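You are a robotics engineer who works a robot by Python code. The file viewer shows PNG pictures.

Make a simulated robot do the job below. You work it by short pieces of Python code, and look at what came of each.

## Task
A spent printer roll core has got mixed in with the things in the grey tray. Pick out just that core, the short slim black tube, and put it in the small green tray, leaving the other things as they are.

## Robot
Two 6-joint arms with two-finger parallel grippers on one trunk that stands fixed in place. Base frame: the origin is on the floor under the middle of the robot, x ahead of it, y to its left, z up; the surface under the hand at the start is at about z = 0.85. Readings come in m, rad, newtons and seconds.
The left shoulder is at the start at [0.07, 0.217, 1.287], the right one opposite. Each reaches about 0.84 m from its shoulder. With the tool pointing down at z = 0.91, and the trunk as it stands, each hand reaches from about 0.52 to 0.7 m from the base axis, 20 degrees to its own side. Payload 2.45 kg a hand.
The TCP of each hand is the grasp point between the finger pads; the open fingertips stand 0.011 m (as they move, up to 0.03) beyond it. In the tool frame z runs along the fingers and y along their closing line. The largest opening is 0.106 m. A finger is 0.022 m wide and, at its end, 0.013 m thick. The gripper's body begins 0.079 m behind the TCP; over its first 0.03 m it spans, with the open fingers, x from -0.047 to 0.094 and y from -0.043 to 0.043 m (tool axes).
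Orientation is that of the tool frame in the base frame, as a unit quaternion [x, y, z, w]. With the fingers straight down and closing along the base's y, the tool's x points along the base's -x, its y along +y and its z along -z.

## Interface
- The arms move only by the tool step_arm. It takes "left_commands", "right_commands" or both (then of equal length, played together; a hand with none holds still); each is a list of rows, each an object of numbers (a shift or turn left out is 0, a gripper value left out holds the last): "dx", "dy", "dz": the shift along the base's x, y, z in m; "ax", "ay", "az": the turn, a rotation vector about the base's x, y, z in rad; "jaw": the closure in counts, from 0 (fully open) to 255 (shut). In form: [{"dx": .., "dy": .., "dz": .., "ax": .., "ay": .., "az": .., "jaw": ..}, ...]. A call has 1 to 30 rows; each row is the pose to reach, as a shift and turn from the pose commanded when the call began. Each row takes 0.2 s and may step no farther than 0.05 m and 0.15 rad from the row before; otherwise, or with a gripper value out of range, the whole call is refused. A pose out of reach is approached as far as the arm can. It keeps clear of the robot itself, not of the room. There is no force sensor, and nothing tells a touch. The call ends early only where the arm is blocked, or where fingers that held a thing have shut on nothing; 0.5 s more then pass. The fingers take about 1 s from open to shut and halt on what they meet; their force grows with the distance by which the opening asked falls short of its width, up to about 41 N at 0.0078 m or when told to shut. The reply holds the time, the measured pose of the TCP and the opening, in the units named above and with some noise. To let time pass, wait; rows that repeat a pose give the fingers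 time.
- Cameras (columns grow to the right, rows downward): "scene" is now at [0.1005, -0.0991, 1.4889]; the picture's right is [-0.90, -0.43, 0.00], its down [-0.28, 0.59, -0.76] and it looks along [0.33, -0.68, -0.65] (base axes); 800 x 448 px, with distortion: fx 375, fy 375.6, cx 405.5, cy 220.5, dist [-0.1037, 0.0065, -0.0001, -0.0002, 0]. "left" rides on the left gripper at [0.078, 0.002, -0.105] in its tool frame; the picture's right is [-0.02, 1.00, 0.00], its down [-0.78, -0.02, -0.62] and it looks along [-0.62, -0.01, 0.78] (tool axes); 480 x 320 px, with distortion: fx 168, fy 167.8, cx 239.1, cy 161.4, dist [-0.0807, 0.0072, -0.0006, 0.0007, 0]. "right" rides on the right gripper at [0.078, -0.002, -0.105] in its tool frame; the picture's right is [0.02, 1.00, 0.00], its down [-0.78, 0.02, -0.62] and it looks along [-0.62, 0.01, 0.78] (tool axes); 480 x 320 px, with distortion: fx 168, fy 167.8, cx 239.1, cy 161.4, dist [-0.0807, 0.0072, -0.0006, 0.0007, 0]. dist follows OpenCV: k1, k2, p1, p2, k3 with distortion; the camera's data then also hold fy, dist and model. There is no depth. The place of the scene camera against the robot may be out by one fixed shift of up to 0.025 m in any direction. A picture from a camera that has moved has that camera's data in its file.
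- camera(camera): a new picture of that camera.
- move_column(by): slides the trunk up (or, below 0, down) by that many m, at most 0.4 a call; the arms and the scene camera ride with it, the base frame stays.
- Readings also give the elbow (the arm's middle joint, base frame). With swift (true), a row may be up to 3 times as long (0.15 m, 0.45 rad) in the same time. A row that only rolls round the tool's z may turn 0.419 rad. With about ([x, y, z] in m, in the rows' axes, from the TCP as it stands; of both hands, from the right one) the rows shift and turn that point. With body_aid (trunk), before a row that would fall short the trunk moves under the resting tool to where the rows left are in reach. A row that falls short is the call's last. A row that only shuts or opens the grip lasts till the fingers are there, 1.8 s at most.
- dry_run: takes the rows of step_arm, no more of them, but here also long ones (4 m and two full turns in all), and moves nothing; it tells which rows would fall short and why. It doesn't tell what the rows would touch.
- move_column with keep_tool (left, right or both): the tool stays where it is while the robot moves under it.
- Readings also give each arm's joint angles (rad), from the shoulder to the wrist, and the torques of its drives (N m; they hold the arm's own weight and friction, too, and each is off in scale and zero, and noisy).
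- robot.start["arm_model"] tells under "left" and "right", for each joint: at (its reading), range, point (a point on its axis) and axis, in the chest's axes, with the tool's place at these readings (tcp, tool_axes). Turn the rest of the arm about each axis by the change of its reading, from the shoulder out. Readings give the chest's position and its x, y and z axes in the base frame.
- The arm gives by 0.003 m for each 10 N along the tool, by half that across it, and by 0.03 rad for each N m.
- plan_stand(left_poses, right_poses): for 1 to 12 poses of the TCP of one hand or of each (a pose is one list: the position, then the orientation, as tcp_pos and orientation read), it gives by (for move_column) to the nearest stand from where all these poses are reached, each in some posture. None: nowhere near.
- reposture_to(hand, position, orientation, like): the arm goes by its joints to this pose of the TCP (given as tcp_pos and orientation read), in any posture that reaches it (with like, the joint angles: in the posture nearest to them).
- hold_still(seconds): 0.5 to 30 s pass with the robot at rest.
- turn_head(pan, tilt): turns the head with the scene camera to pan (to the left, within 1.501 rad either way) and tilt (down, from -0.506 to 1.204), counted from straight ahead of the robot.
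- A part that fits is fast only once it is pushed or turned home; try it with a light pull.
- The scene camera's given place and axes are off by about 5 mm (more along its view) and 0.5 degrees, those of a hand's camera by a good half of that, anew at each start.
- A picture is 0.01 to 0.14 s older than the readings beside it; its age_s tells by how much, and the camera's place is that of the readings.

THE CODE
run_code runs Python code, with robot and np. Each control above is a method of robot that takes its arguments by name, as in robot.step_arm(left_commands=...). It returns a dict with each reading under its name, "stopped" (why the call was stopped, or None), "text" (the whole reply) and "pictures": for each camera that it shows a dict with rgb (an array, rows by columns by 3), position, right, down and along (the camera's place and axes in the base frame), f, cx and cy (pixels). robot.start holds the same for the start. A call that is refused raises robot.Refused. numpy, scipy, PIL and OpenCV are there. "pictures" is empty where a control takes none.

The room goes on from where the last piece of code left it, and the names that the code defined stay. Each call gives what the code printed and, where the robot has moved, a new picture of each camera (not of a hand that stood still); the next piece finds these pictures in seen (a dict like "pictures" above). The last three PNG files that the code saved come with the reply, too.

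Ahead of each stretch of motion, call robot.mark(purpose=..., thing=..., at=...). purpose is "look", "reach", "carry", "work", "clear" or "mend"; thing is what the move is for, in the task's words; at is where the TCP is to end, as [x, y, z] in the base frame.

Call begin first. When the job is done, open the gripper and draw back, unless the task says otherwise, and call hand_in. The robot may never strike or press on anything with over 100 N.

Request:
begin()

```text
The code runs in /workdir/runs/start0.
clock: 0.0
left_tcp_pos: [0.6061, -0.0326, 1.2755]
left_orientation: [0.0, 1.0, 0.0, -0.001]
left_grip_width: 0.1062
left_joint angles: [1.822, -0.408, 0.0, 0.216, 0.112, -2.014, 0.447]
left_joint torques: [15.41, 2.1, -0.27, 9.67, -0.08, -0.02, 0.12]
left_elbow: [0.3281, 0.0989, 1.3836]
right_tcp_pos: [0.4094, -0.4681, 1.1693]
right_orientation: [0.0, 1.0, -0.001, -0.002]
right_grip_width: 0.1059
right_joint angles: [0.237, 1.649, 0.0, 1.808, 1.702, -1.782, 0.243]
right_joint torques: [7.79, 13.05, 0.09, -1.16, 0.02, 0.02, -0.01]
right_elbow: [0.0931, -0.514, 1.3166]
trunk travel left (down, up): [-0.76, 0.18]
chest position: [0.0037, -0.0038, 1.2873]
chest axes: [[1.0, 0.0, -0.0031], [0.0, 1.0, 0.0021], [0.0031, -0.0021, 1.0]]
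head pan, tilt: [-1.124, 0.707]
at 0 s; pictures: scene, right, left
```

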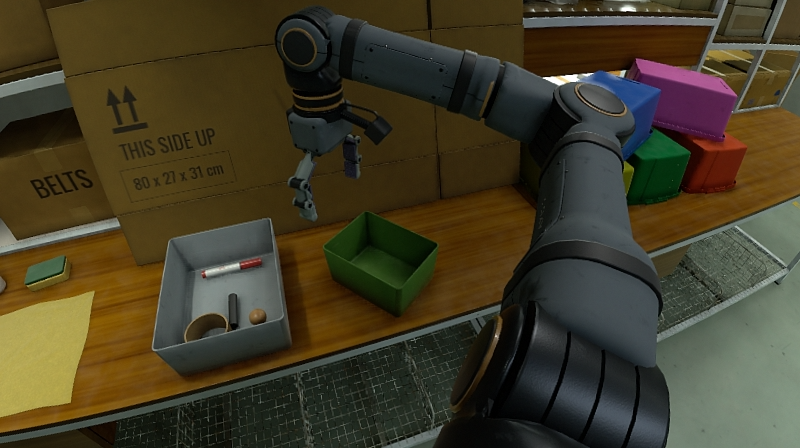

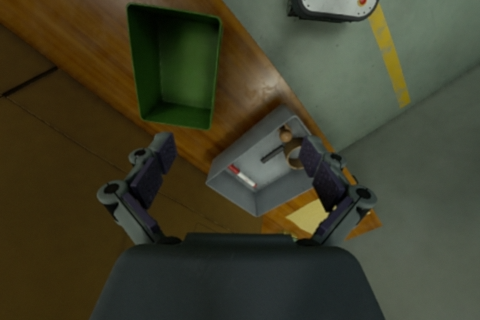

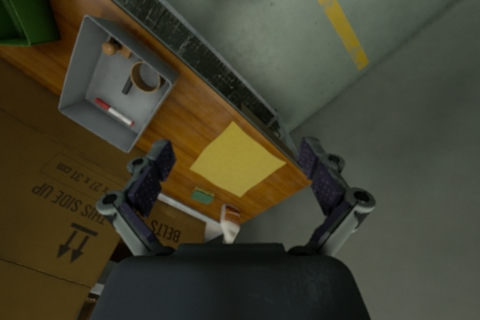

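```python
from PIL import Image
import cv2
s=robot.start
print(s.keys())
for k,p in s['pictures'].items():
    print(k,{a:b for a,b in p.items() if a!='rgb'})
print(s['arm_model'])
def crop(p,box,scale,name):
    im=Image.fromarray(p['rgb']).crop(box)
    im=im.resize((im.width*scale,im.height*scale),Image.BICUBIC); im.save(name)
P=s['pictures']
crop(P['scene'],(140,200,320,390),6,'a.png')
crop(P['right'],(190,90,340,230),7,'b.png')
crop(P['left'],(45,5,195,165),6,'c.png')
```

```text
dict_keys(['stopped', 'text', 'clock', 'left_tcp_pos', 'left_orientation', 'left_grip_width', 'left_joint angles', 'left_joint torques', 'left_elbow', 'right_tcp_pos', 'right_orientation', 'right_grip_width', 'right_joint angles', 'right_joint torques', 'right_elbow', 'trunk travel left (down, up)', 'chest position', 'chest axes', 'head pan, tilt', 'pictures', 'arm_model'])
scene {'position': array([ 0.1005, -0.0991,  1.4889]), 'right': array([-0.9019, -0.4319,  0.0019]), 'down': array([-0.2829,  0.5875, -0.7582]), 'along': array([ 0.3264, -0.6843, -0.652 ]), 'f': 375.0, 'cx': 405.5, 'cy': 220.5, 'fy': 375.6, 'dist': array([-1.037e-01,  6.500e-03, -1.000e-04, -2.000e-04,  0.000e+00]), 'model': 'radial', 'age_s': 0.027}
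right {'position': array([ 0.3321, -0.4696,  1.2715]), 'right': array([-0.0222,  0.9998,  0.0017]), 'down': array([0.7835, 0.0163, 0.6211]), 'along': array([ 0.6209,  0.0151, -0.7837]), 'f': 168.0, 'cx': 239.1, 'cy': 161.4, 'fy': 167.8, 'dist': array([-0.0807,  0.0072, -0.0006,  0.0007,  0.    ]), 'model': 'radial', 'age_s': 0.049}
left {'position': array([ 0.5281, -0.0313,  1.3813]), 'right': array([ 2.170e-02,  9.998e-01, -9.000e-04]), 'down': array([ 0.7846, -0.0164,  0.6197]), 'along': array([ 0.6196, -0.0142, -0.7848]), 'f': 168.0, 'cx': 239.1, 'cy': 161.4, 'fy': 167.8, 'dist': array([-0.0807,  0.0072, -0.0006,  0.0007,  0.    ]), 'model': 'radial', 'age_s': 0.04}
{'left': {'at': [1.82143, -0.40928, 0.0, 0.21555, 0.11257, -2.01359, 0.44628], 'range': [[-1.15192, 2.96706], [-0.40143, 2.56563], [0.0, 0.0], [0.03491, 2.51327], [-2.86234, 2.86234], [-2.00713, 0.95993], [-3.00197, 3.00197]], 'point': [[0.0661, 0.1504, 0.0003], [0.0661, 0.2194, 0.0002], [0.1454, 0.1839, 0.0208], [0.3229, 0.1012, 0.0976], [0.4198, 0.0586, 0.1158], [0.5982, -0.0264, 0.2107], [0.5983, -0.0267, 0.1557]], 'axis': [[0.0, -1.0, 0.0021], [-0.251, 0.002, 0.968], [0.0, 0.0, 0.0], [-0.3851, -0.9176, -0.098], [-0.8138, 0.3878, -0.4329], [-0.4316, -0.9021, 0.0033], [-0.003, 0.0051, 1.0]], 'slides': [False, False, False, False, False, False, False], 'tcp': [0.5988, -0.0275, -0.0063], 'tool_axes': [[-1.0, 0.0, -0.003], [0.0, 1.0, -0.0051], [0.003, -0.0051, -1.0]]}, 'right': {'at': [0.23719, 1.64899, 0.0, 1.80886, 1.7017, -1.78146, 0.24243], 'range': [[-1.15192, 2.96706], [-0.40143, 2.56563], [0.0, 0.0], [0.03491, 2.51327], [-2.86234, 2.86234], [-2.00713, 0.95993], [-3.00197, 3.00197]], 'point': [[0.0661, -0.145, 0.001], [0.0661, -0.214, 0.0011], [0.0644, -0.303, 0.0081], [0.0893, -0.5106, 0.0313], [0.1933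, -0.515, 0.0572], [0.4012, -0.4633, 0.1039], [0.4015, -0.4635, 0.0489]], 'axis': [[0.0, -1.0, 0.0021], [-0.9713, -0.0005, -0.2379], [0.0, 0.0, 0.0], [-0.2372, 0.0802, 0.9681], [0.9483, 0.2356, 0.2128], [0.2402, -0.9707, 0.0044], [0.0048, -0.0034, -1.0]], 'slides': [False, False, False, False, False, False, False], 'tcp': [0.4023, -0.464, -0.1131], 'tool_axes': [[-1.0, -0.0002, -0.0048], [-0.0001, 1.0, -0.0034], [0.0048, -0.0034, -1.0]]}}
at 0 s; pictures: a.png, b.png, c.png
```

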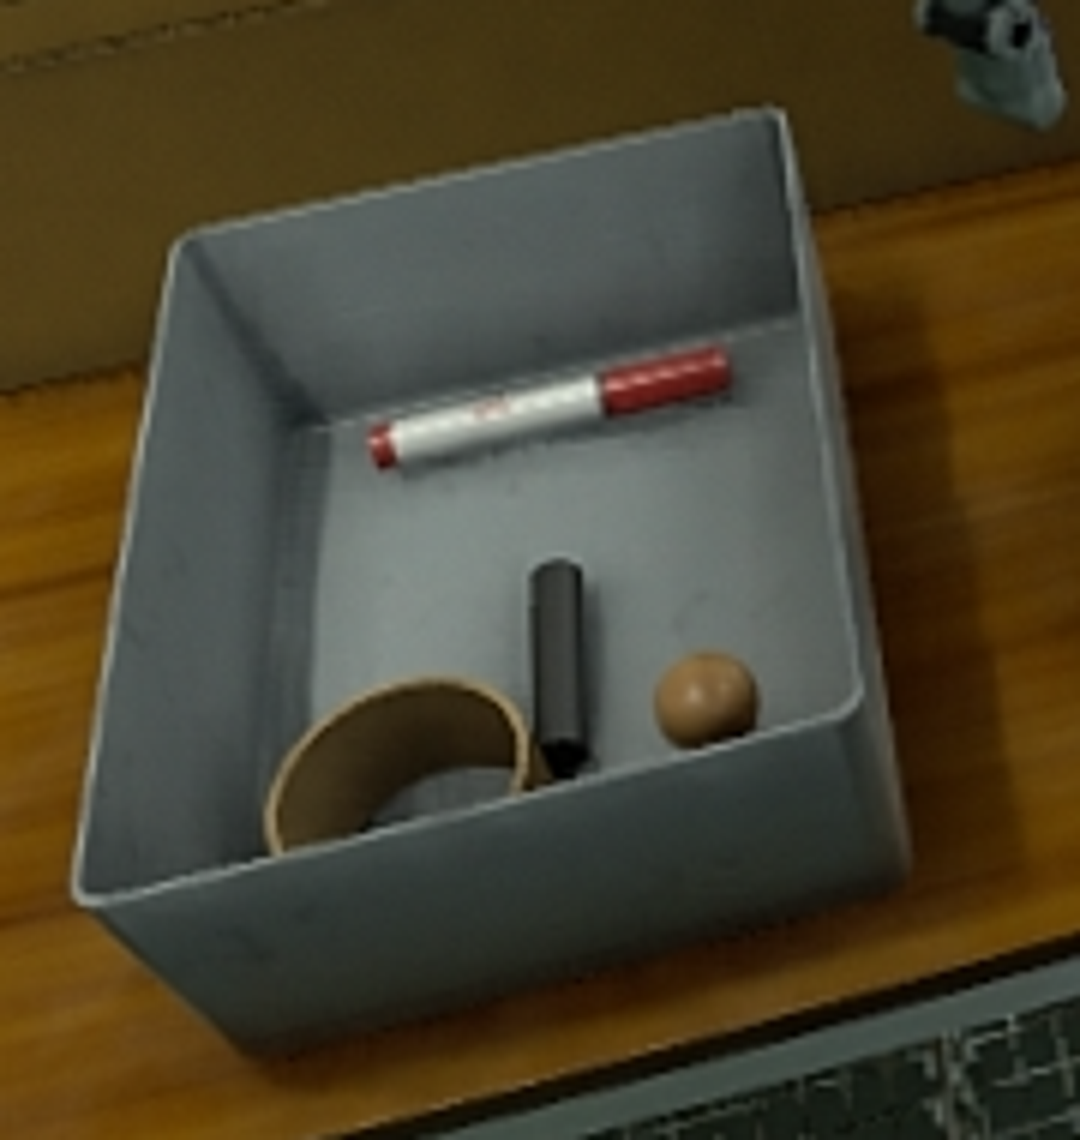

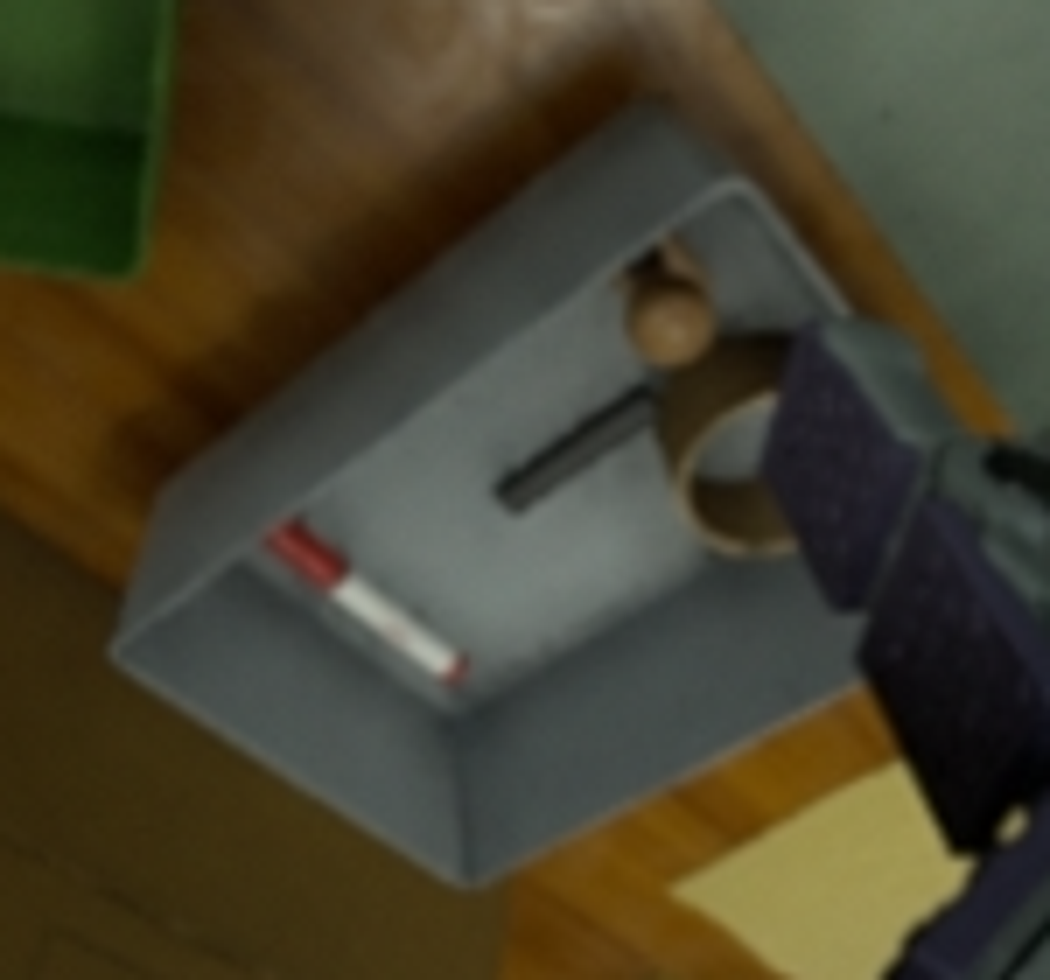

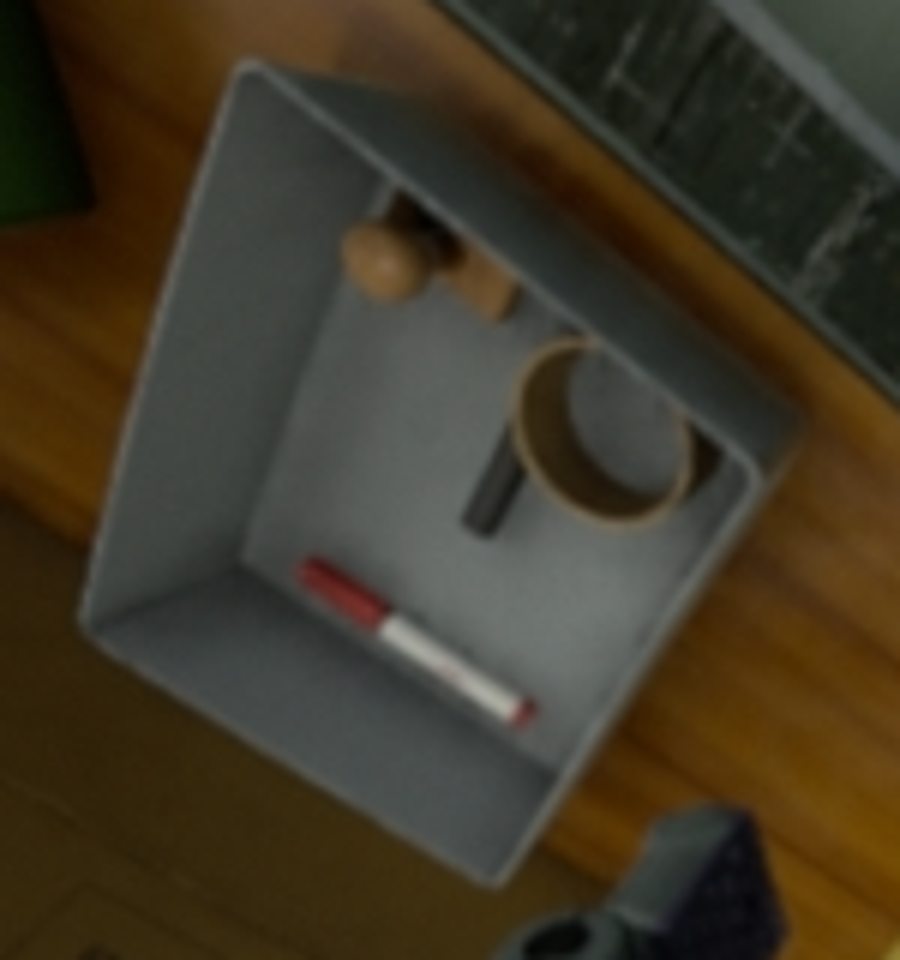

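```python
def ray(p,u,v):
    K=np.array([[p['f'],0,p['cx']],[0,p['fy'],p['cy']],[0,0,1]])
    n=cv2.undistortPointsIter(np.array([[[u,v]]],float),K,np.array(p['dist']),None,None,(3,100,1e-10))[0,0]
    d=n[0]*np.array(p['right'])+n[1]*np.array(p['down'])+np.array(p['along'])
    return np.array(p['position']),d/np.linalg.norm(d)
def proj(p,X):
    X=np.atleast_2d(X)-np.array(p['position'])
    c=np.stack([X@p['right'],X@p['down'],X@p['along']],1)
    K=np.array([[p['f'],0,p['cx']],[0,p['fy'],p['cy']],[0,0,1]])
    return cv2.projectPoints(c,np.zeros(3),np.zeros(3),K,np.array(p['dist']))[0][:,0]
def tri(rs):
    A=np.zeros((3,3));b=np.zeros(3)
    for o,d in rs:
        M=np.eye(3)-np.outer(d,d);A+=M;b+=M@o
    X=np.linalg.solve(A,b)
    return X,[round(float(np.linalg.norm(np.cross(X-o,d))),4) for o,d in rs]
def onz(r,z):
    o,d=r; return o+d*(z-o[2])/d[2]
np.set_printoptions(precision=4,suppress=True)
def S(x,y): return ray(P['scene'],140+(x+.5)/6-.5,200+(y+.5)/6-.5)
def R_(x,y): return ray(P['right'],190+(x+.5)/7-.5,90+(y+.5)/7-.5)
def L_(x,y): return ray(P['left'],45+(x+.5)/6-.5,5+(y+.5)/6-.5)
pts={
'rim far right':[S(783,108),R_(110,655),L_(82,622)],
'rim far left':[S(175,240),R_(468,890),L_(497,887)],
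'rim near right':[S(860,710),R_(738,180),L_(245,60)],
'rim near left':[S(75,903),None,L_(765,472)],
'marker cap':[S(730,367),R_(272,530),L_(305,570)],
'marker end':[S(372,448),R_(463,673),L_(532,715)],
'marker join':[S(602,395),R_(338,585),L_(385,622)],
'knob':[S(707,700),R_(670,325),L_(385,260)],
'core far':[S(555,572),R_(505,500),L_(478,528)],
'bottom near right':[S(908,880),R_(655,95),None],
'bottom near left':[S(250,1058),None,L_(805,420)],
}
for k,v in pts.items():
    print(k,tri([a for a in v if a is not None]), tri(v[1:]) if all(a is not None for a in v) else '')
```

```text
rim far right (array([ 0.6624, -0.5531,  0.9468]), [0.0081, 0.0041, 0.0044]) (array([ 0.6625, -0.5536,  0.952 ]), [0.0001, 0.0001])
rim far left (array([ 0.8229, -0.3977,  0.9457]), [0.0102, 0.0039, 0.0065]) (array([ 0.8221, -0.4006,  0.9512]), [0.0009, 0.0009])
rim near right (array([ 0.4634, -0.3524,  0.9434]), [0.0095, 0.0042, 0.0074]) (array([ 0.4655, -0.3538,  0.9518]), [0.0014, 0.0014])
rim near left (array([ 0.622 , -0.1969,  0.9362]), [0.0062, 0.0062]) 
marker cap (array([ 0.6702, -0.4957,  0.8579]), [0.0111, 0.0048, 0.0075]) (array([ 0.6703, -0.4955,  0.8671]), [0.0014, 0.0014])
marker end (array([ 0.7638, -0.3995,  0.8578]), [0.0091, 0.0039, 0.0058]) (array([ 0.7629, -0.4013,  0.8644]), [0.0005, 0.0005])
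marker join (array([ 0.7039, -0.4633,  0.8574]), [0.0108, 0.0049, 0.0067]) (array([ 0.7033, -0.4649,  0.8654]), [0.0003, 0.0003])
knob (array([ 0.533 , -0.3504,  0.9064]), [0.0095, 0.0045, 0.0067]) (array([ 0.534 , -0.3522,  0.9147]), [0.0006, 0.0006])
core far (array([ 0.6579, -0.3898,  0.853 ]), [0.0083, 0.0021, 0.0068]) (array([ 0.6573, -0.3917,  0.8598]), [0.0018, 0.0018])
bottom near right (array([ 0.4763, -0.3502,  0.829 ]), [0.0055, 0.0055]) 
bottom near left (array([ 0.6194, -0.2075,  0.8342]), [0.0085, 0.0085])
at 0 s; pictures: none, as the robot has not moved
```

```python
from scipy.optimize import least_squares
from scipy.spatial.transform import Rotation as Rot
full=[v for v in pts.values() if all(a is not None for a in v)]
def res(x):
    out=[]
    for v in full:
        X,_=tri(v[1:]); o,d=v[0]
        d2=Rot.from_rotvec(x[3:]).apply(d)
        out+=list(np.cross(X-o-x[:3],d2)/0.002)
    return out+list(x[:3]/0.015)+list(x[3:]/0.008)
sol=least_squares(res,np.zeros(6)); print(sol.x, np.round(sol.fun,1))
sh=sol.x
def fix(p):
    q=dict(p); Rr=Rot.from_rotvec(sh[3:])
    q['position']=np.array(p['position'])+sh[:3]
    for k in ('right','down','along'): q[k]=Rr.apply(p[k])
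    return q
PS=fix(P['scene'])
def S(x,y): return ray(PS,140+(x+.5)/6-.5,200+(y+.5)/6-.5)
print('bnr',tri([S(908,880),R_(655,95)]))
print('bnl',tri([S(250,1058),L_(805,420)]))
print('rnl',tri([S(75,903),L_(765,472)]))
print('core far',tri([S(555,572),R_(505,500),L_(478,528)]))
for z in (0.858,0.862,0.866):
    print(z,'core near',onz(S(563,757),z),'far',onz(S(555,580),z), 'w',np.linalg.norm(onz(S(531,660),z)-onz(S(586,660),z)))
for z in (0.89,0.9,0.91):
    a=np.array([onz(S(*q),z) for q in [(270,820),(300,745),(360,700),(440,680),(500,702),(525,750),(520,785)]])
    b=np.array([onz(L_(*q),z) for q in [(570,342),(525,375),(517,420),(545,485),(620,524),(675,500),(693,450)]])
    for c in (a,b):
        f=least_squares(lambda x:np.hypot(*(c[:,:2]-x[:2]).T)-x[2],[*c[:,:2].mean(0),.04]); print(z,f.x,np.abs(f.fun).max())
crop(P['scene'],(300,190,460,330),6,'a.png')
crop(P['right'],(110,0,250,140),7,'b.png')
crop(P['scene'],(0,0,800,448),2,'c.png')
```

```text
[ 0.0156 -0.0091 -0.0004 -0.0028 -0.0023 -0.0044] [-0.2 -0.5  0.2  0.5  0.1  0.5 -0.2  0.4 -0.3  0.2  1.6 -0.8 -0.4 -0.5
 -0.2  0.8  0.3  0.5 -0.1  0.1 -0.1 -0.5 -1.4  0.2  1.  -0.6 -0.  -0.3
 -0.3 -0.5]
bnr (array([ 0.4736, -0.3547,  0.853 ]), [0.0001, 0.0001])
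bnl (array([ 0.6193, -0.2103,  0.8508]), [0.0002, 0.0002])
rnl (array([ 0.622 , -0.2001,  0.9492]), [0.0018, 0.0018])
core far (array([ 0.6575, -0.3915,  0.8613]), [0.0018, 0.0028, 0.0011])
0.858 core near [ 0.6034 -0.3366  0.858 ] far [ 0.66   -0.3912  0.858 ] w 0.01970856563463711
0.862 core near [ 0.6003 -0.3352  0.862 ] far [ 0.6566 -0.3894  0.862 ] w 0.019583523808184365
0.866 core near [ 0.5972 -0.3337  0.866 ] far [ 0.6531 -0.3876  0.866 ] w 0.0194584819817316
0.89 [ 0.6194 -0.2923  0.04  ] 0.0005903594165752243
0.89 [ 0.6142 -0.2936  0.0406] 0.0010657206400908475
0.9 [ 0.611  -0.2892  0.0394] 0.000580494824890393
0.9 [ 0.6124 -0.2883  0.0398] 0.001044028790535681
0.91 [ 0.6026 -0.2861  0.0387] 0.0005706302331467406
0.91 [ 0.6107 -0.2829  0.0389] 0.0010223369409373129
at 0 s; pictures: a.png, b.png, c.png
```

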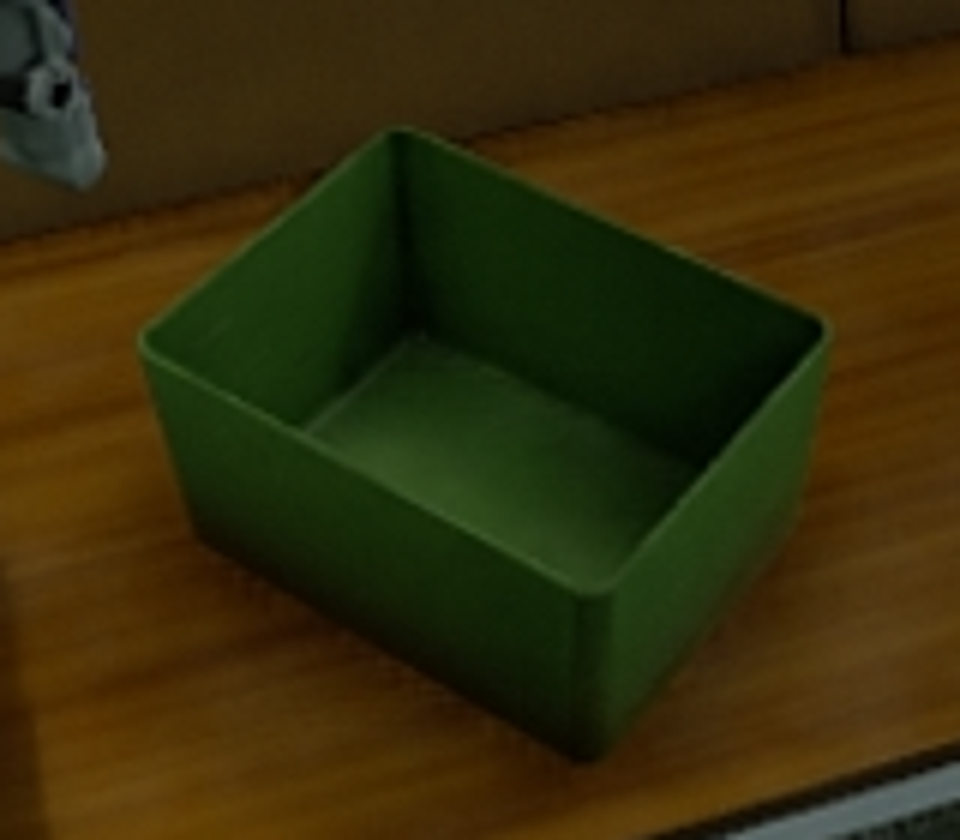

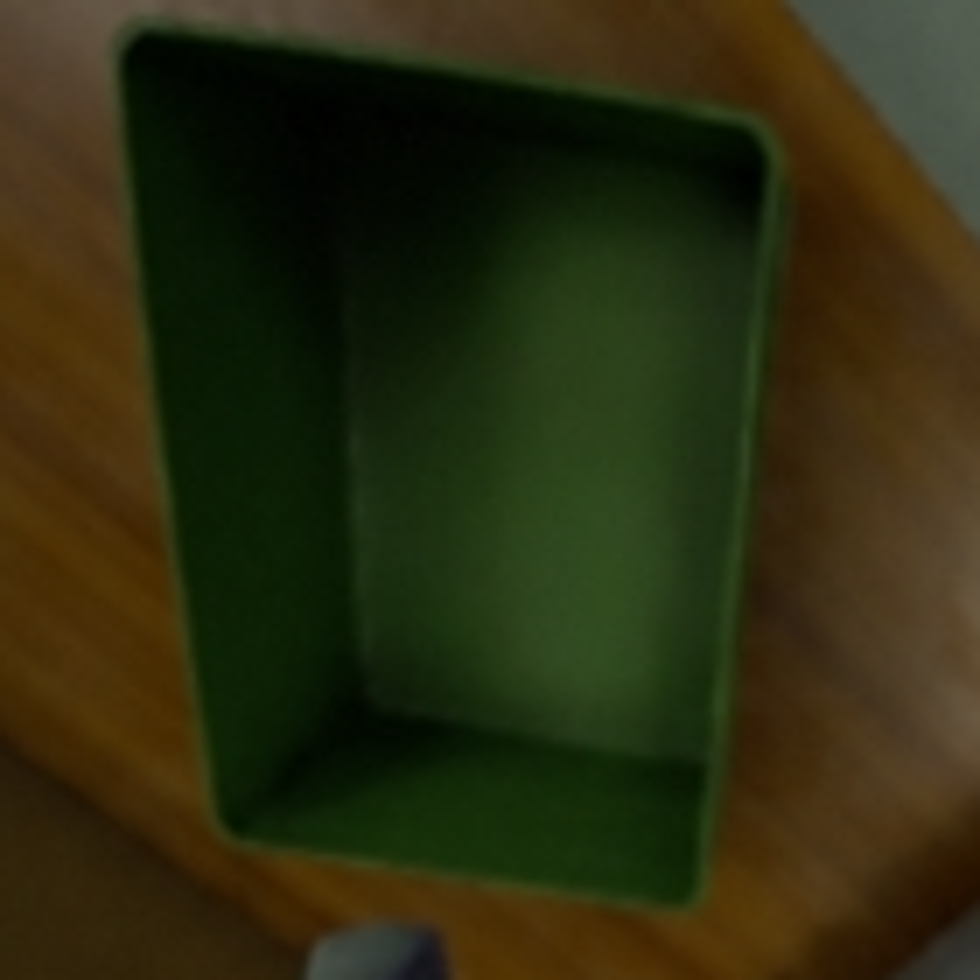

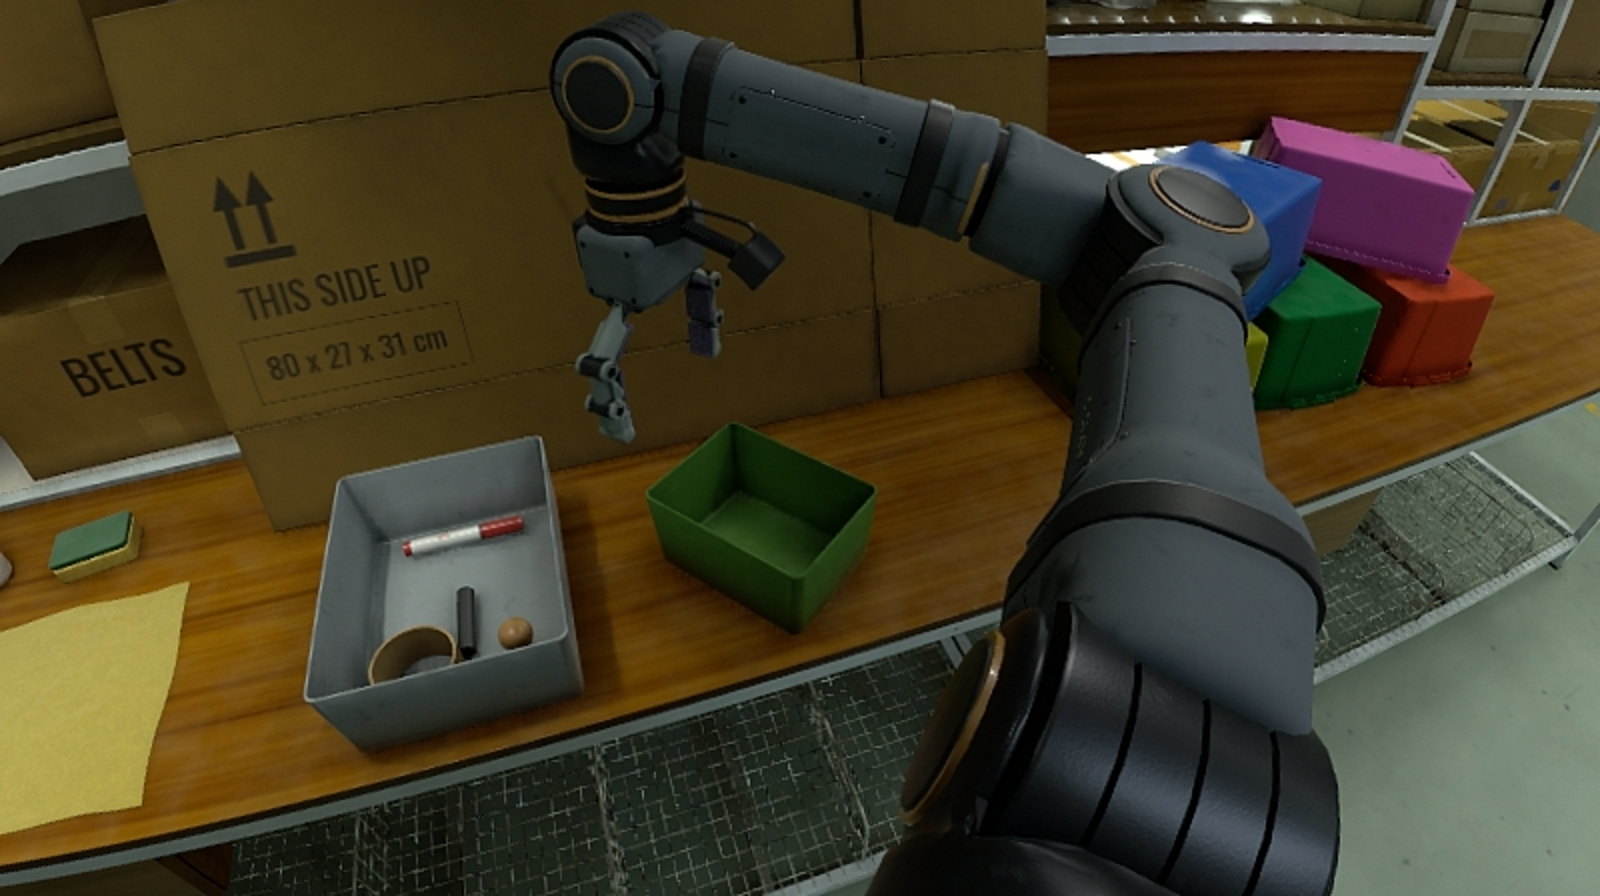

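```python
def S2(x,y): return ray(PS,300+(x+.5)/6-.5,190+(y+.5)/6-.5)
def R2(x,y): return ray(P['right'],110+(x+.5)/7-.5,0+(y+.5)/7-.5)
G=[]
for a,b in [((142,342),(700,905)),((400,128),(222,840)),((828,325),(125,30)),((595,595),(770,125))]:
    X,e=tri([S2(*a),R2(*b)]);G.append(X);print(X,e)
G=np.array(G);print(G.mean(0))
print('floor corner',tri([S2(418,335),R2(365,705)]))
for q in [(275,530),(640,452),(1030,365)]:
    print('box',onz(ray(PS,q[0]/2,q[1]/2),0.85))
def ori(yaw,tilt=0):
    return Rot.from_euler('z',yaw)*Rot.from_euler('y',-tilt)*Rot.from_quat([0,1,0,0])
for tilt in (0,0.15,0.3):
    q=list(ori(np.radians(-44),tilt).as_quat())
    print(tilt,robot.plan_stand(right_poses=[[0.64,-0.373,0.875]+q,[0.64,-0.373,1.03]+q,[0.37,-0.58,1.03]+q,[0.37,-0.58,0.88]+q])['text'])
print(robot.dry_run(right_commands=[dict(dx=0.23,dy=0.095,dz=-0.14,az=-0.768),dict(dx=0.23,dy=0.095,dz=-0.295,az=-0.768)])['text'])
```

```text
[ 0.4979 -0.527   0.9555] [0.0009, 0.0009]
[ 0.4801 -0.6709  0.9497] [0.0009, 0.0009]
[ 0.2908 -0.6325  0.9585] [0.0009, 0.0009]
[ 0.3117 -0.4978  0.954 ] [0.0017, 0.0017]
[ 0.3951 -0.582   0.9544]
floor corner (array([ 0.4727, -0.6608,  0.8522]), [0.0015, 0.0015])
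box [ 0.9515 -0.3553  0.85  ]
box [ 0.6262 -0.6694  0.85  ]
box [ 0.213  -1.0846  0.85  ]
0 by: None
0.15 by: None
0.3 by: None
right hand would fall short: row 1, 2 (row 1: joint 2 at its end (1 is at the shoulder); short by 0.13 m and 0.349 rad; another posture of the arm reaches the last pose; with body_aid the robot looks for a place from which the rows are in reach)
at 0 s; pictures: scene
```

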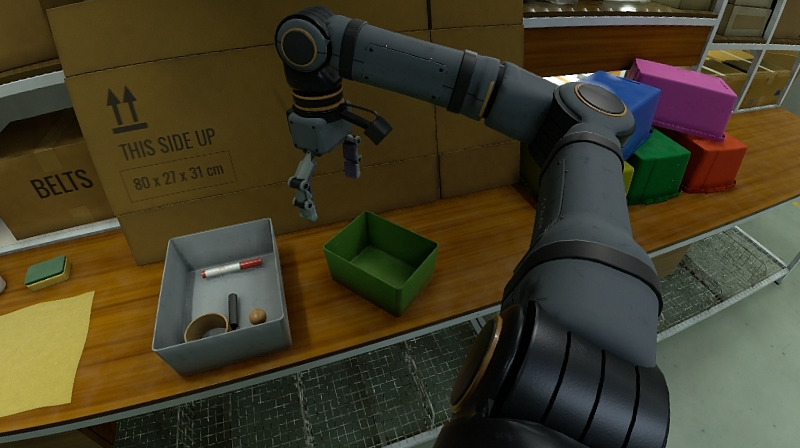

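```python
AM=s['arm_model']['right']
at=np.array(AM['at']);rng=np.array(AM['range']);pt=np.array(AM['point']);ax=np.array(AM['axis'])
CA=np.array(s['chest axes']).T; CP=np.array(s['chest position'])
idx=[0,1,3,4,5,6]
def fk(q,dz=0,allp=False):
    Rm=np.eye(3);t=np.zeros(3);ps=[]
    for i in range(7):
        ps.append(Rm@pt[i]+t)
        if i==2: continue
        Ri=Rot.from_rotvec(ax[i]/np.linalg.norm(ax[i])*(q[i]-at[i])).as_matrix()
        t=Rm@(pt[i]-Ri@pt[i])+t; Rm=Rm@Ri
    p=CA@(Rm@np.array(AM['tcp'])+t)+CP+[0,0,dz]
    Rt=CA@Rm@np.array(AM['tool_axes']).T
    if allp: return p,Rt,np.array([CA@x+CP+[0,0,dz] for x in ps])
    return p,Rt
print(fk(np.array(s['right_joint angles'])))
def ik(p,Rr,q0,dz=0):
    def f(x):
        q=np.zeros(7);q[idx]=x
        pp,RR=fk(q,dz)
        return np.r_[pp-p,0.3*Rot.from_matrix(RR@Rr.as_matrix().T).as_rotvec()]
    x0=np.clip(np.array(q0)[idx],rng[idx,0]+1e-4,rng[idx,1]-1e-4)
    r=least_squares(f,x0,bounds=(rng[idx,0],rng[idx,1]),max_nfev=40)
    q=np.zeros(7);q[idx]=r.x
    return q,np.linalg.norm(r.fun)
rs=np.random.RandomState(0)
def allik(p,Rr,dz,n=14):
    out=[]
    for i in range(n):
        q,e=ik(np.array(p),Rr,rs.uniform(rng[:,0],rng[:,1]),dz)
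        if e<1e-3 and not any(np.abs(q-o).max()<0.05 for o in out): out.append(q)
    return out
import time
t0=time.time()
for dz in (0,-0.1,-0.2):
    for p in ([0.64,-0.373,0.875],[0.64,-0.373,1.03],[0.395,-0.58,1.03],[0.395,-0.58,0.88]):
        print(dz,p,[np.round(q,2).tolist() for q in allik(p,ori(np.radians(-44)),dz,8)])
print(time.time()-t0)
```

```text
(array([ 0.4055, -0.4678,  1.1719]), array([[-1.    ,  0.0012,  0.001 ],
       [ 0.0012,  1.    , -0.001 ],
       [-0.001 , -0.001 , -1.    ]]))
0 [0.64, -0.373, 0.875] [[1.1, 0.25, 0.0, 0.26, 0.12, -1.37, 0.52]]
0 [0.64, -0.373, 1.03] [[1.06, 0.29, 0.0, 0.82, 0.15, -1.89, 0.56]]
0 [0.395, -0.58, 1.03] []
0 [0.395, -0.58, 0.88] [[-0.06, 1.13, 0.0, 1.34, 1.16, -1.41, 0.56]]
-0.1 [0.64, -0.373, 0.875] [[1.0, 0.28, 0.0, 0.75, 0.16, -1.77, 0.56]]
-0.1 [0.64, -0.373, 1.03] []
-0.1 [0.395, -0.58, 1.03] []
-0.1 [0.395, -0.58, 0.88] []
-0.2 [0.64, -0.373, 0.875] [[1.13, 0.29, 0.0, 0.83, 0.14, -1.97, 0.55]]
-0.2 [0.64, -0.373, 1.03] []
-0.2 [0.395, -0.58, 1.03] [[0.12, 1.88, 0.0, 1.4, 1.86, -1.75, 0.61]]
-0.2 [0.395, -0.58, 0.88] []
1.808304786682129
at 0 s; pictures: none, as the robot has not moved
```

```python
for dz in (0.05,0,-0.05,-0.1):
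    for p,yw in (([0.4055,-0.4678,1.172],0),([0.5,-0.43,1.08],-20),([0.64,-0.373,0.875],-44),([0.64,-0.373,1.0],-44),([0.52,-0.48,1.0],-25),([0.42,-0.58,1.0],-10),([0.42,-0.58,0.88],-10)):
        print(dz,p,[np.round(q,2).tolist() for q in allik(p,ori(np.radians(yw)),dz,30)])
```

```text
0.05 [0.4055, -0.4678, 1.172] []
0.05 [0.5, -0.43, 1.08] [[-0.71, 2.44, 0.0, 1.57, 2.44, -0.86, 0.35], [-0.71, 2.44, 0.0, 1.57, -0.7, 0.86, -2.8]]
0.05 [0.64, -0.373, 0.875] []
0.05 [0.64, -0.373, 1.0] [[0.99, 0.28, 0.0, 0.7, 0.15, -1.7, 0.55]]
0.05 [0.52, -0.48, 1.0] [[0.53, 0.67, 0.0, 1.27, 0.59, -1.85, 0.24], [-1.05, 2.47, 0.0, 1.27, 2.69, -0.78, 0.17], [-1.05, 2.47, 0.0, 1.27, -0.45, 0.78, -2.97]]
0.05 [0.42, -0.58, 1.0] [[0.08, 1.18, 0.0, 1.37, 1.17, -1.57, -0.01], [-0.74, 1.96, 0.0, 1.37, 2.11, -0.92, -0.06]]
0.05 [0.42, -0.58, 0.88] [[0.17, 0.89, 0.0, 1.11, 0.88, -1.44, -0.18]]
0 [0.4055, -0.4678, 1.172] [[0.35, 1.48, 0.0, 1.81, 1.57, -1.94, 0.25], [0.23, 1.66, 0.0, 1.81, 1.71, -1.78, 0.24]]
0 [0.5, -0.43, 1.08] [[-0.59, 2.43, 0.0, 1.57, 2.43, -0.98, 0.35]]
0 [0.64, -0.373, 0.875] [[1.1, 0.25, 0.0, 0.26, 0.12, -1.37, 0.52], [1.17, 0.25, 0.0, 0.12, 0.1, -1.31, 0.51]]
0 [0.64, -0.373, 1.0] [[1.02, 0.29, 0.0, 0.79, 0.15, -1.83, 0.56]]
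0 [0.52, -0.48, 1.0] [[0.59, 0.7, 0.0, 1.32, 0.62, -1.96, 0.26], [-0.9, 2.44, 0.0, 1.32, 2.59, -0.87, 0.23], [-0.9, 2.44, 0.0, 1.32, -0.55, 0.87, -2.91]]
0 [0.42, -0.58, 1.0] [[0.07, 1.31, 0.0, 1.42, 1.3, -1.61, 0.03], [-0.47, 1.83, 0.0, 1.42, 1.9, -1.14, 0.02]]
0 [0.42, -0.58, 0.88] [[0.12, 1.0, 0.0, 1.24, 1.0, -1.51, -0.1], [-1.12, 2.14, 0.0, 1.24, -0.62, 0.69, 2.87], [-1.12, 2.14, 0.0, 1.24, 2.52, -0.69, -0.27]]
-0.05 [0.4055, -0.4678, 1.172] [[0.13, 1.97, 0.0, 1.74, 1.99, -1.63, 0.16]]
-0.05 [0.5, -0.43, 1.08] [[-0.49, 2.45, 0.0, 1.56, 2.45, -1.09, 0.34]]
-0.05 [0.64, -0.373, 0.875] [[0.99, 0.27, 0.0, 0.62, 0.15, -1.62, 0.55]]
-0.05 [0.64, -0.373, 1.0] [[1.09, 0.29, 0.0, 0.83, 0.14, -1.93, 0.56]]
-0.05 [0.52, -0.48, 1.0] [[-0.77, 2.42, 0.0, 1.35, 2.53, -0.98, 0.26]]
-0.05 [0.42, -0.58, 1.0] [[0.11, 1.41, 0.0, 1.45, 1.4, -1.66, 0.05], [-0.23, 1.73, 0.0, 1.45, 1.76, -1.36, 0.05]]
-0.05 [0.42, -0.58, 0.88] [[-0.85, 2.01, 0.0, 1.34, 2.21, -0.84, -0.11], [0.09, 1.13, 0.0, 1.34, 1.12, -1.56, -0.04]]
-0.1 [0.4055, -0.4678, 1.172] [[0.1, 2.16, 0.0, 1.65, 2.17, -1.62, 0.07]]
-0.1 [0.5, -0.43, 1.08] [[-0.41, 2.48, 0.0, 1.51, 2.5, -1.2, 0.31]]
-0.1 [0.64, -0.373, 0.875] [[1.0, 0.28, 0.0, 0.75, 0.16, -1.77, 0.56]]
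-0.1 [0.64, -0.373, 1.0] []
-0.1 [0.52, -0.48, 1.0] [[-0.66, 2.42, 0.0, 1.35, 2.51, -1.09, 0.27]]
-0.1 [0.42, -0.58, 1.0] [[-0.1, 1.74, 0.0, 1.44, 1.76, -1.5, 0.05], [0.26, 1.4, 0.0, 1.44, 1.37, -1.81, 0.05]]
-0.1 [0.42, -0.58, 0.88] [[0.07, 1.26, 0.0, 1.4, 1.25, -1.59, 0.02]]
at 0 s; pictures: none, as the robot has not moved
```

```python
q0=np.array(s['right_joint angles'])
pre=np.array([0.632,-0.366,1.03]);Rg=ori(np.radians(-44))
q1,e=ik(pre,Rg,[1.06,0.29,0,0.82,0.15,-1.89,0.56]);print(q1,e)
nb=np.array([0.70,-0.714,0])
for t in np.linspace(0,1,11):
    p,Rt,ps=fk(q0+(q1-q0)*t,allp=True)
    print(round(t,1),p,Rt[:,2],'box clr tcp',round(0.92-p@nb,3),'wrist',round(0.92-ps[5]@nb,3))
q=q1
for p,yw in [([0.635,-0.369,z],-44) for z in (0.95,0.9,0.885,0.88)]+[([0.635,-0.369,1.02],-44),([0.52,-0.47,1.02],-28),([0.46,-0.53,1.02],-20),([0.41,-0.585,1.02],-10),([0.41,-0.585,0.95],-10),([0.41,-0.585,0.885],-10)]:
    q,e=ik(np.array(p),ori(np.radians(yw)),q);print(p,q,round(e,4))
print(robot.plan_stand(right_poses=[list(pre)+list(Rg.as_quat()),[0.636,-0.37,0.882]+list(Rg.as_quat())])['text'])
print(robot.plan_stand(right_poses=[[0.42,-0.585,z]+list(ori(np.radians(-10)).as_quat()) for z in (1.01,0.885)])['text'])
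```

```text
[ 1.0062  0.29    0.      0.9121  0.1644 -1.9329  0.5797] 1.4570495094841788e-09
0.0 [ 0.4055 -0.4678  1.1719] [ 0.001 -0.001 -1.   ] box clr tcp 0.302 wrist 0.302
0.1 [ 0.4306 -0.4964  1.1653] [ 0.0933  0.0015 -0.9957] box clr tcp 0.264 wrist 0.278
0.2 [ 0.4535 -0.5197  1.1532] [ 0.1594  0.0034 -0.9872] box clr tcp 0.231 wrist 0.255
0.3 [ 0.4756 -0.5354  1.1359] [ 0.1998  0.0071 -0.9798] box clr tcp 0.205 wrist 0.234
0.4 [ 0.4979 -0.5417  1.1148] [ 0.2167  0.0141 -0.9762] box clr tcp 0.185 wrist 0.215
0.5 [ 0.5211 -0.5374  1.0918] [ 0.2127  0.0243 -0.9768] box clr tcp 0.172 wrist 0.2
0.6 [ 0.5451 -0.5219  1.0695] [ 0.1907  0.0358 -0.981 ] box clr tcp 0.166 wrist 0.189
0.7 [ 0.5694 -0.4956  1.0502] [ 0.1541  0.0448 -0.9871] box clr tcp 0.168 wrist 0.184
0.8 [ 0.5928 -0.4596  1.0363] [ 0.1066  0.0457 -0.9933] box clr tcp 0.177 wrist 0.186
0.9 [ 0.6141 -0.4157  1.0292] [ 0.0532  0.0327 -0.9981] box clr tcp 0.193 wrist 0.196
1.0 [ 0.632 -0.366  1.03 ] [-0.  0. -1.] box clr tcp 0.216 wrist 0.216
[0.635, -0.369, 0.95] [ 0.9483  0.2782  0.      0.7647  0.1629 -1.7294  0.5659] 0.0
[0.635, -0.369, 0.9] [ 0.9517  0.264   0.      0.606   0.1521 -1.5743  0.5518] 0.0
[0.635, -0.369, 0.885] [ 0.968   0.2589  0.      0.5312  0.1459 -1.5156  0.545 ] 0.0
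[0.635, -0.369, 0.88] [ 0.9765  0.2571  0.      0.5008  0.1433 -1.4936  0.5423] 0.0
[0.635, -0.369, 1.02] [ 1.0112  0.2905  0.      0.8705  0.1612 -1.8968  0.5719] 0.0
[0.52, -0.47, 1.02] [ 0.6024  0.7059  0.      1.3704  0.6366 -2.0071  0.3463] 0.0034
[0.46, -0.53, 1.02] [ 0.3642  1.0326  0.      1.4568  0.999  -1.8749  0.2466] 0.0
[0.41, -0.585, 1.02] [-0.1479  1.5707  0.      1.4442  1.5899 -1.4268  0.0466] 0.0014
[0.41, -0.585, 0.95] [-0.0073  1.2592  0.      1.3862  1.2655 -1.5073 -0.0013] 0.0
[0.41, -0.585, 0.885] [ 0.0569  1.0621  0.      1.2729  1.0663 -1.4823 -0.0857] 0.0
by: None
by: -0.1
at 0 s; pictures: scene
```

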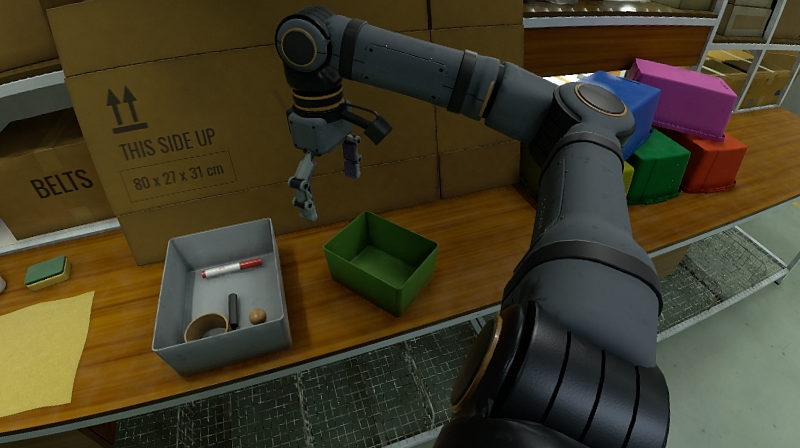

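```python
Rg=ori(np.radians(-44),0.04)
pre=np.array([0.632,-0.366,1.03])
q1,e=ik(pre,Rg,q1);print(q1,e)
robot.mark(purpose="reach",thing="printer roll core",at=[0.635,-0.369,0.885])
r=robot.reposture_to(hand="right",position=pre.tolist(),orientation=Rg.as_quat().tolist(),like=q1.tolist())
print(r['text'])
```

```text
[ 0.9703  0.287   0.      0.9778  0.15   -1.9288  0.5872] 1.402571139591353e-10
clock: 3.7
left_tcp_pos: [0.6074, -0.0325, 1.2754]
left_orientation: [0.0, 1.0, 0.0, -0.002]
left_grip_width: 0.1062
left_joint angles: [1.836, -0.41, 0.0, 0.192, 0.117, -2.004, 0.447]
left_joint torques: [15.63, 2.31, -0.59, 10.02, -0.02, 0.02, 0.14]
left_elbow: [0.3254, 0.0973, 1.3852]
right_tcp_pos: [0.6318, -0.3657, 1.0301]
right_orientation: [0.373, 0.928, -0.007, 0.019]
right_grip_width: 0.1059
right_joint angles: [0.951, 0.293, 0.0, 1.023, 0.157, -1.951, 0.59]
right_joint torques: [18.32, 4.05, 0.15, 6.94, 0.1, 0.0, 0.09]
right_elbow: [0.3181, -0.3015, 1.1442]
trunk travel left (down, up): [-0.76, 0.18]
chest position: [0.0052, -0.0018, 1.287]
chest axes: [[1.0, 0.0, -0.0041], [0.0, 1.0, 0.0014], [0.0041, -0.0014, 1.0]]
head pan, tilt: [-1.124, 0.707]
at 4 s; pictures: scene, right
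```

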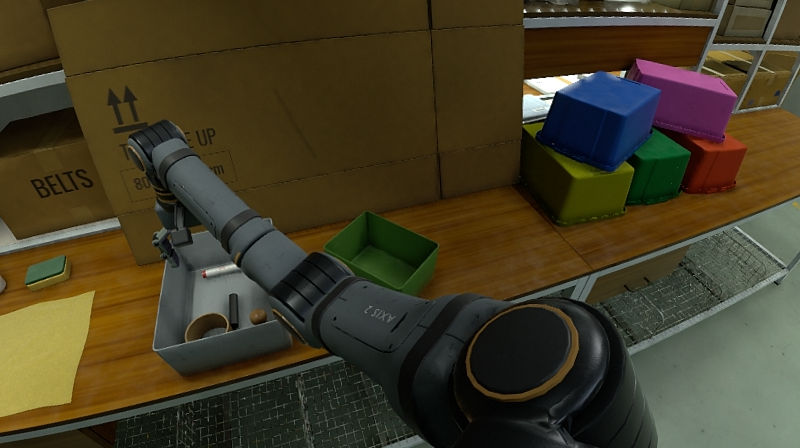

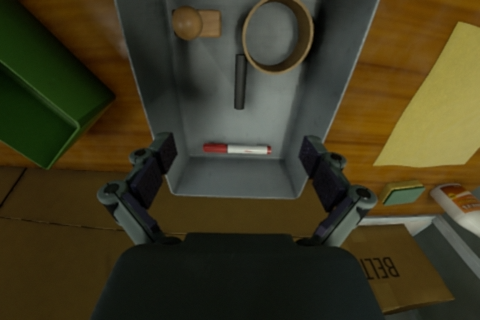

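```python
H1=seen['right'];print({a:b for a,b in H1.items() if a!='rgb'})
crop(H1,(160,0,330,170),6,'a.png')
print(proj(H1,[[0.6003,-0.3352,0.862],[0.6566,-0.3894,0.862],[0.6703,-0.4955,0.865],[0.7629,-0.4013,0.8644],[0.534,-0.3522,0.9147]]))
g=H1['rgb'].astype(float).mean(2)
for v in (60,70,80,90,100,105): print(v,np.round(g[v,230:252]).astype(int))
print(np.round(g[48:62,241]),np.round(g[103:115,239]))
```

```text
{'position': array([ 0.5721, -0.31  ,  1.1312]), 'right': array([ 0.6774,  0.7356, -0.0016]), 'down': array([ 0.5576, -0.5121,  0.6534]), 'along': array([ 0.4798, -0.4435, -0.757 ]), 'f': 168.0, 'cx': 239.1, 'cy': 161.4, 'fy': 167.8, 'dist': array([-0.0807,  0.0072, -0.0006,  0.0007,  0.    ]), 'model': 'radial', 'age_s': 0.043}
[[239.8583  56.6154]
 [238.6729 108.8965]
 [203.964  149.1824]
 [270.4604 150.7842]
 [185.0844  26.3443]]
60 [ 97  95  95  95  90  57  32  36  46  53  55  57  57  44  29  15   6  28
  67  94 105  93]
70 [90 88 85 86 79 43 30 41 51 55 60 62 57 43 31 21 29 48 58 59 61 62]
80 [91 88 85 84 71 40 34 46 52 54 58 56 46 34 24 28 55 70 72 72 73 76]
90 [100 100 101  96  60  33  39  48  53  56  59  53  41  29  29  53  73  77
  79  80  83  85]
100 [ 98  99 100  93  47  29  40  47  51  53  51  42  32  27  43  68  78  77
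  79  82  85  90]
105 [102 104 106  97  48  30  41  48  50  52  49  39  28  35  69  90  93  94
  94  96  98 101]
[49. 48. 47. 45. 43. 36. 19. 32. 54. 57. 56. 57. 57. 59.] [ 53.  53.  52.  51.  51.  49.  65. 109. 119. 120. 120. 120.]
at 4 s; pictures: a.png
```

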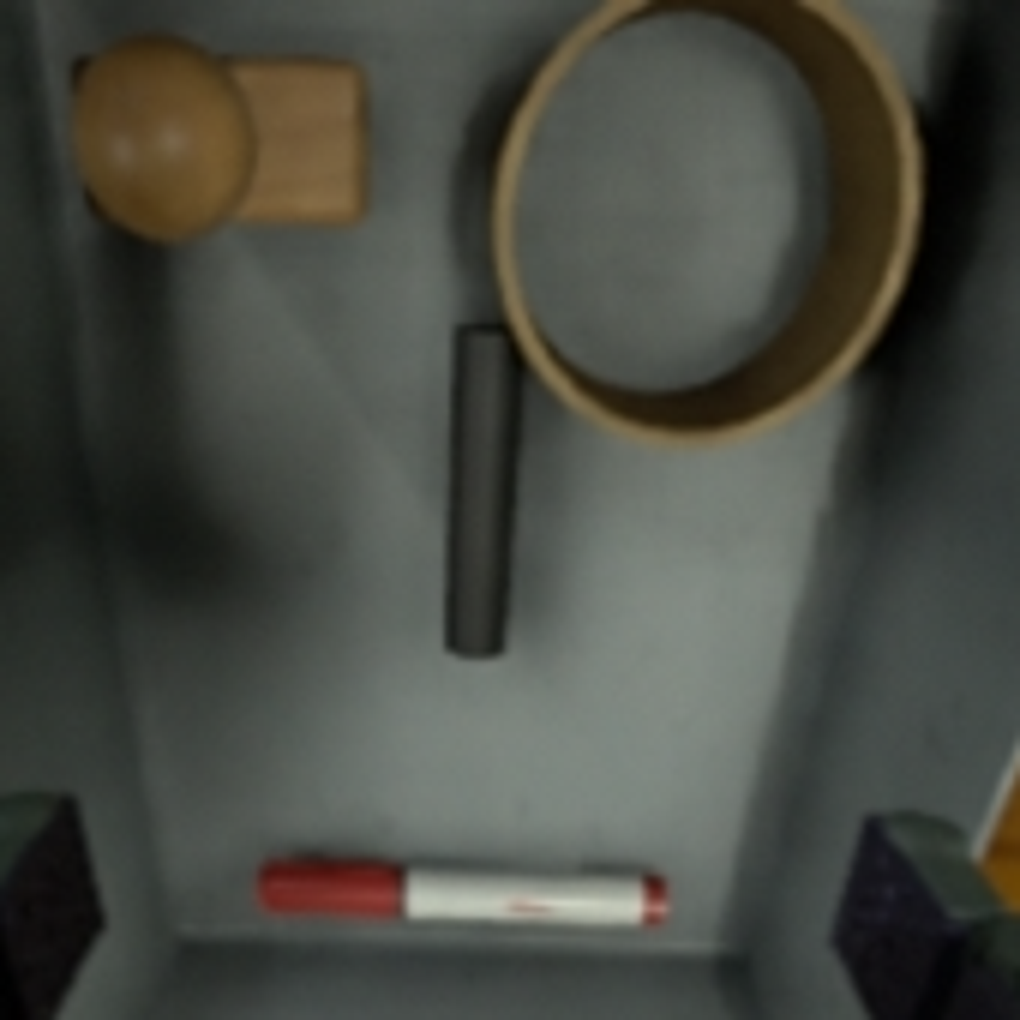

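```python
def H(x,y): return ray(H1,160+(x+.5)/6-.5,(y+.5)/6-.5)
print('cap',tri([H(258,886),R_(272,530),L_(305,570),S(730,367)]))
print('end',tri([H(668,900),R_(463,673),L_(532,715),S(372,448)]))
print('join',tri([H(405,892),R_(338,585),L_(385,622),S(602,395)]))
print('knob',tri([H(165,138),R_(670,325),L_(385,260),S(707,700)]))
print('core far',tri([H(476,650),R_(507,500),L_(478,526),S(555,578)]))
print('core near',tri([H(490,328),S(563,757)]))
print('floor corner', tri([H(175,940),L_(243,560)]), tri([H(745,955),R_(457,715),S(300,430)]))
for z in (0.86,0.863):
    a=onz(H(490,327),z);b=onz(H(476,650),z);print(a,b,np.linalg.norm(a-b),np.degrees(np.arctan2(*(b-a)[[1,0]])))
    print('dia',np.linalg.norm(onz(ray(H1,233.7,100),z)-onz(ray(H1,244.2,100),z)))
# fingertips in the tool frame
Rt=Rot.from_quat(r['right_orientation']);T=np.array(r['right_tcp_pos'])
def tool_on_y(p,u,v,y,Rt,T):
    o,d=ray(p,u,v);o=Rt.inv().apply(o-T);d=Rt.inv().apply(d);return o+d*(y-o[1])/d[1]
for (x,y),yy in (((75,795),-.053),((105,925),-.053),((872,820),.053),((835,935),.053)):
    print(tool_on_y(H1,160+(x+.5)/6-.5,(y+.5)/6-.5,yy,Rt,T))
print(robot.dry_run(right_commands=[dict(dx=0.003,dy=-0.003,dz=-0.10),dict(dx=0.003,dy=-0.003,dz=-0.152)])['text'])
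```

```text
cap (array([ 0.6683, -0.4954,  0.8661]), [0.0034, 0.0011, 0.0036, 0.0015])
end (array([ 0.7624, -0.4008,  0.8649]), [0.0022, 0.0006, 0.0008, 0.0015])
join (array([ 0.7026, -0.4636,  0.8645]), [0.0033, 0.0014, 0.002, 0.0006])
knob (array([ 0.5337, -0.3511,  0.9151]), [0.003, 0.001, 0.0014, 0.0013])
core far (array([ 0.6563, -0.3899,  0.8614]), [0.0017, 0.0019, 0.0017, 0.0011])
core near (array([ 0.5986, -0.3328,  0.8649]), [0.0014, 0.0014])
floor corner (array([ 0.6664, -0.5455,  0.8512]), [0.0014, 0.0014]) (array([ 0.8089, -0.3991,  0.8525]), [0.0023, 0.0011, 0.0023])
[ 0.5994 -0.3318  0.86  ] [ 0.6562 -0.3885  0.86  ] 0.08027180447984703 -44.98166035344496
dia 0.017154803973331748
[ 0.5991 -0.3315  0.863 ] [ 0.6553 -0.3876  0.863 ] 0.07938384204091067 -44.98166035344496
dia 0.016965038442653364
[ 0.0132 -0.053   0.0125]
[-0.0075 -0.053   0.0117]
[0.0115 0.053  0.0126]
[-0.0084  0.053   0.0137]
every row is in reach
at 4 s; pictures: scene
```

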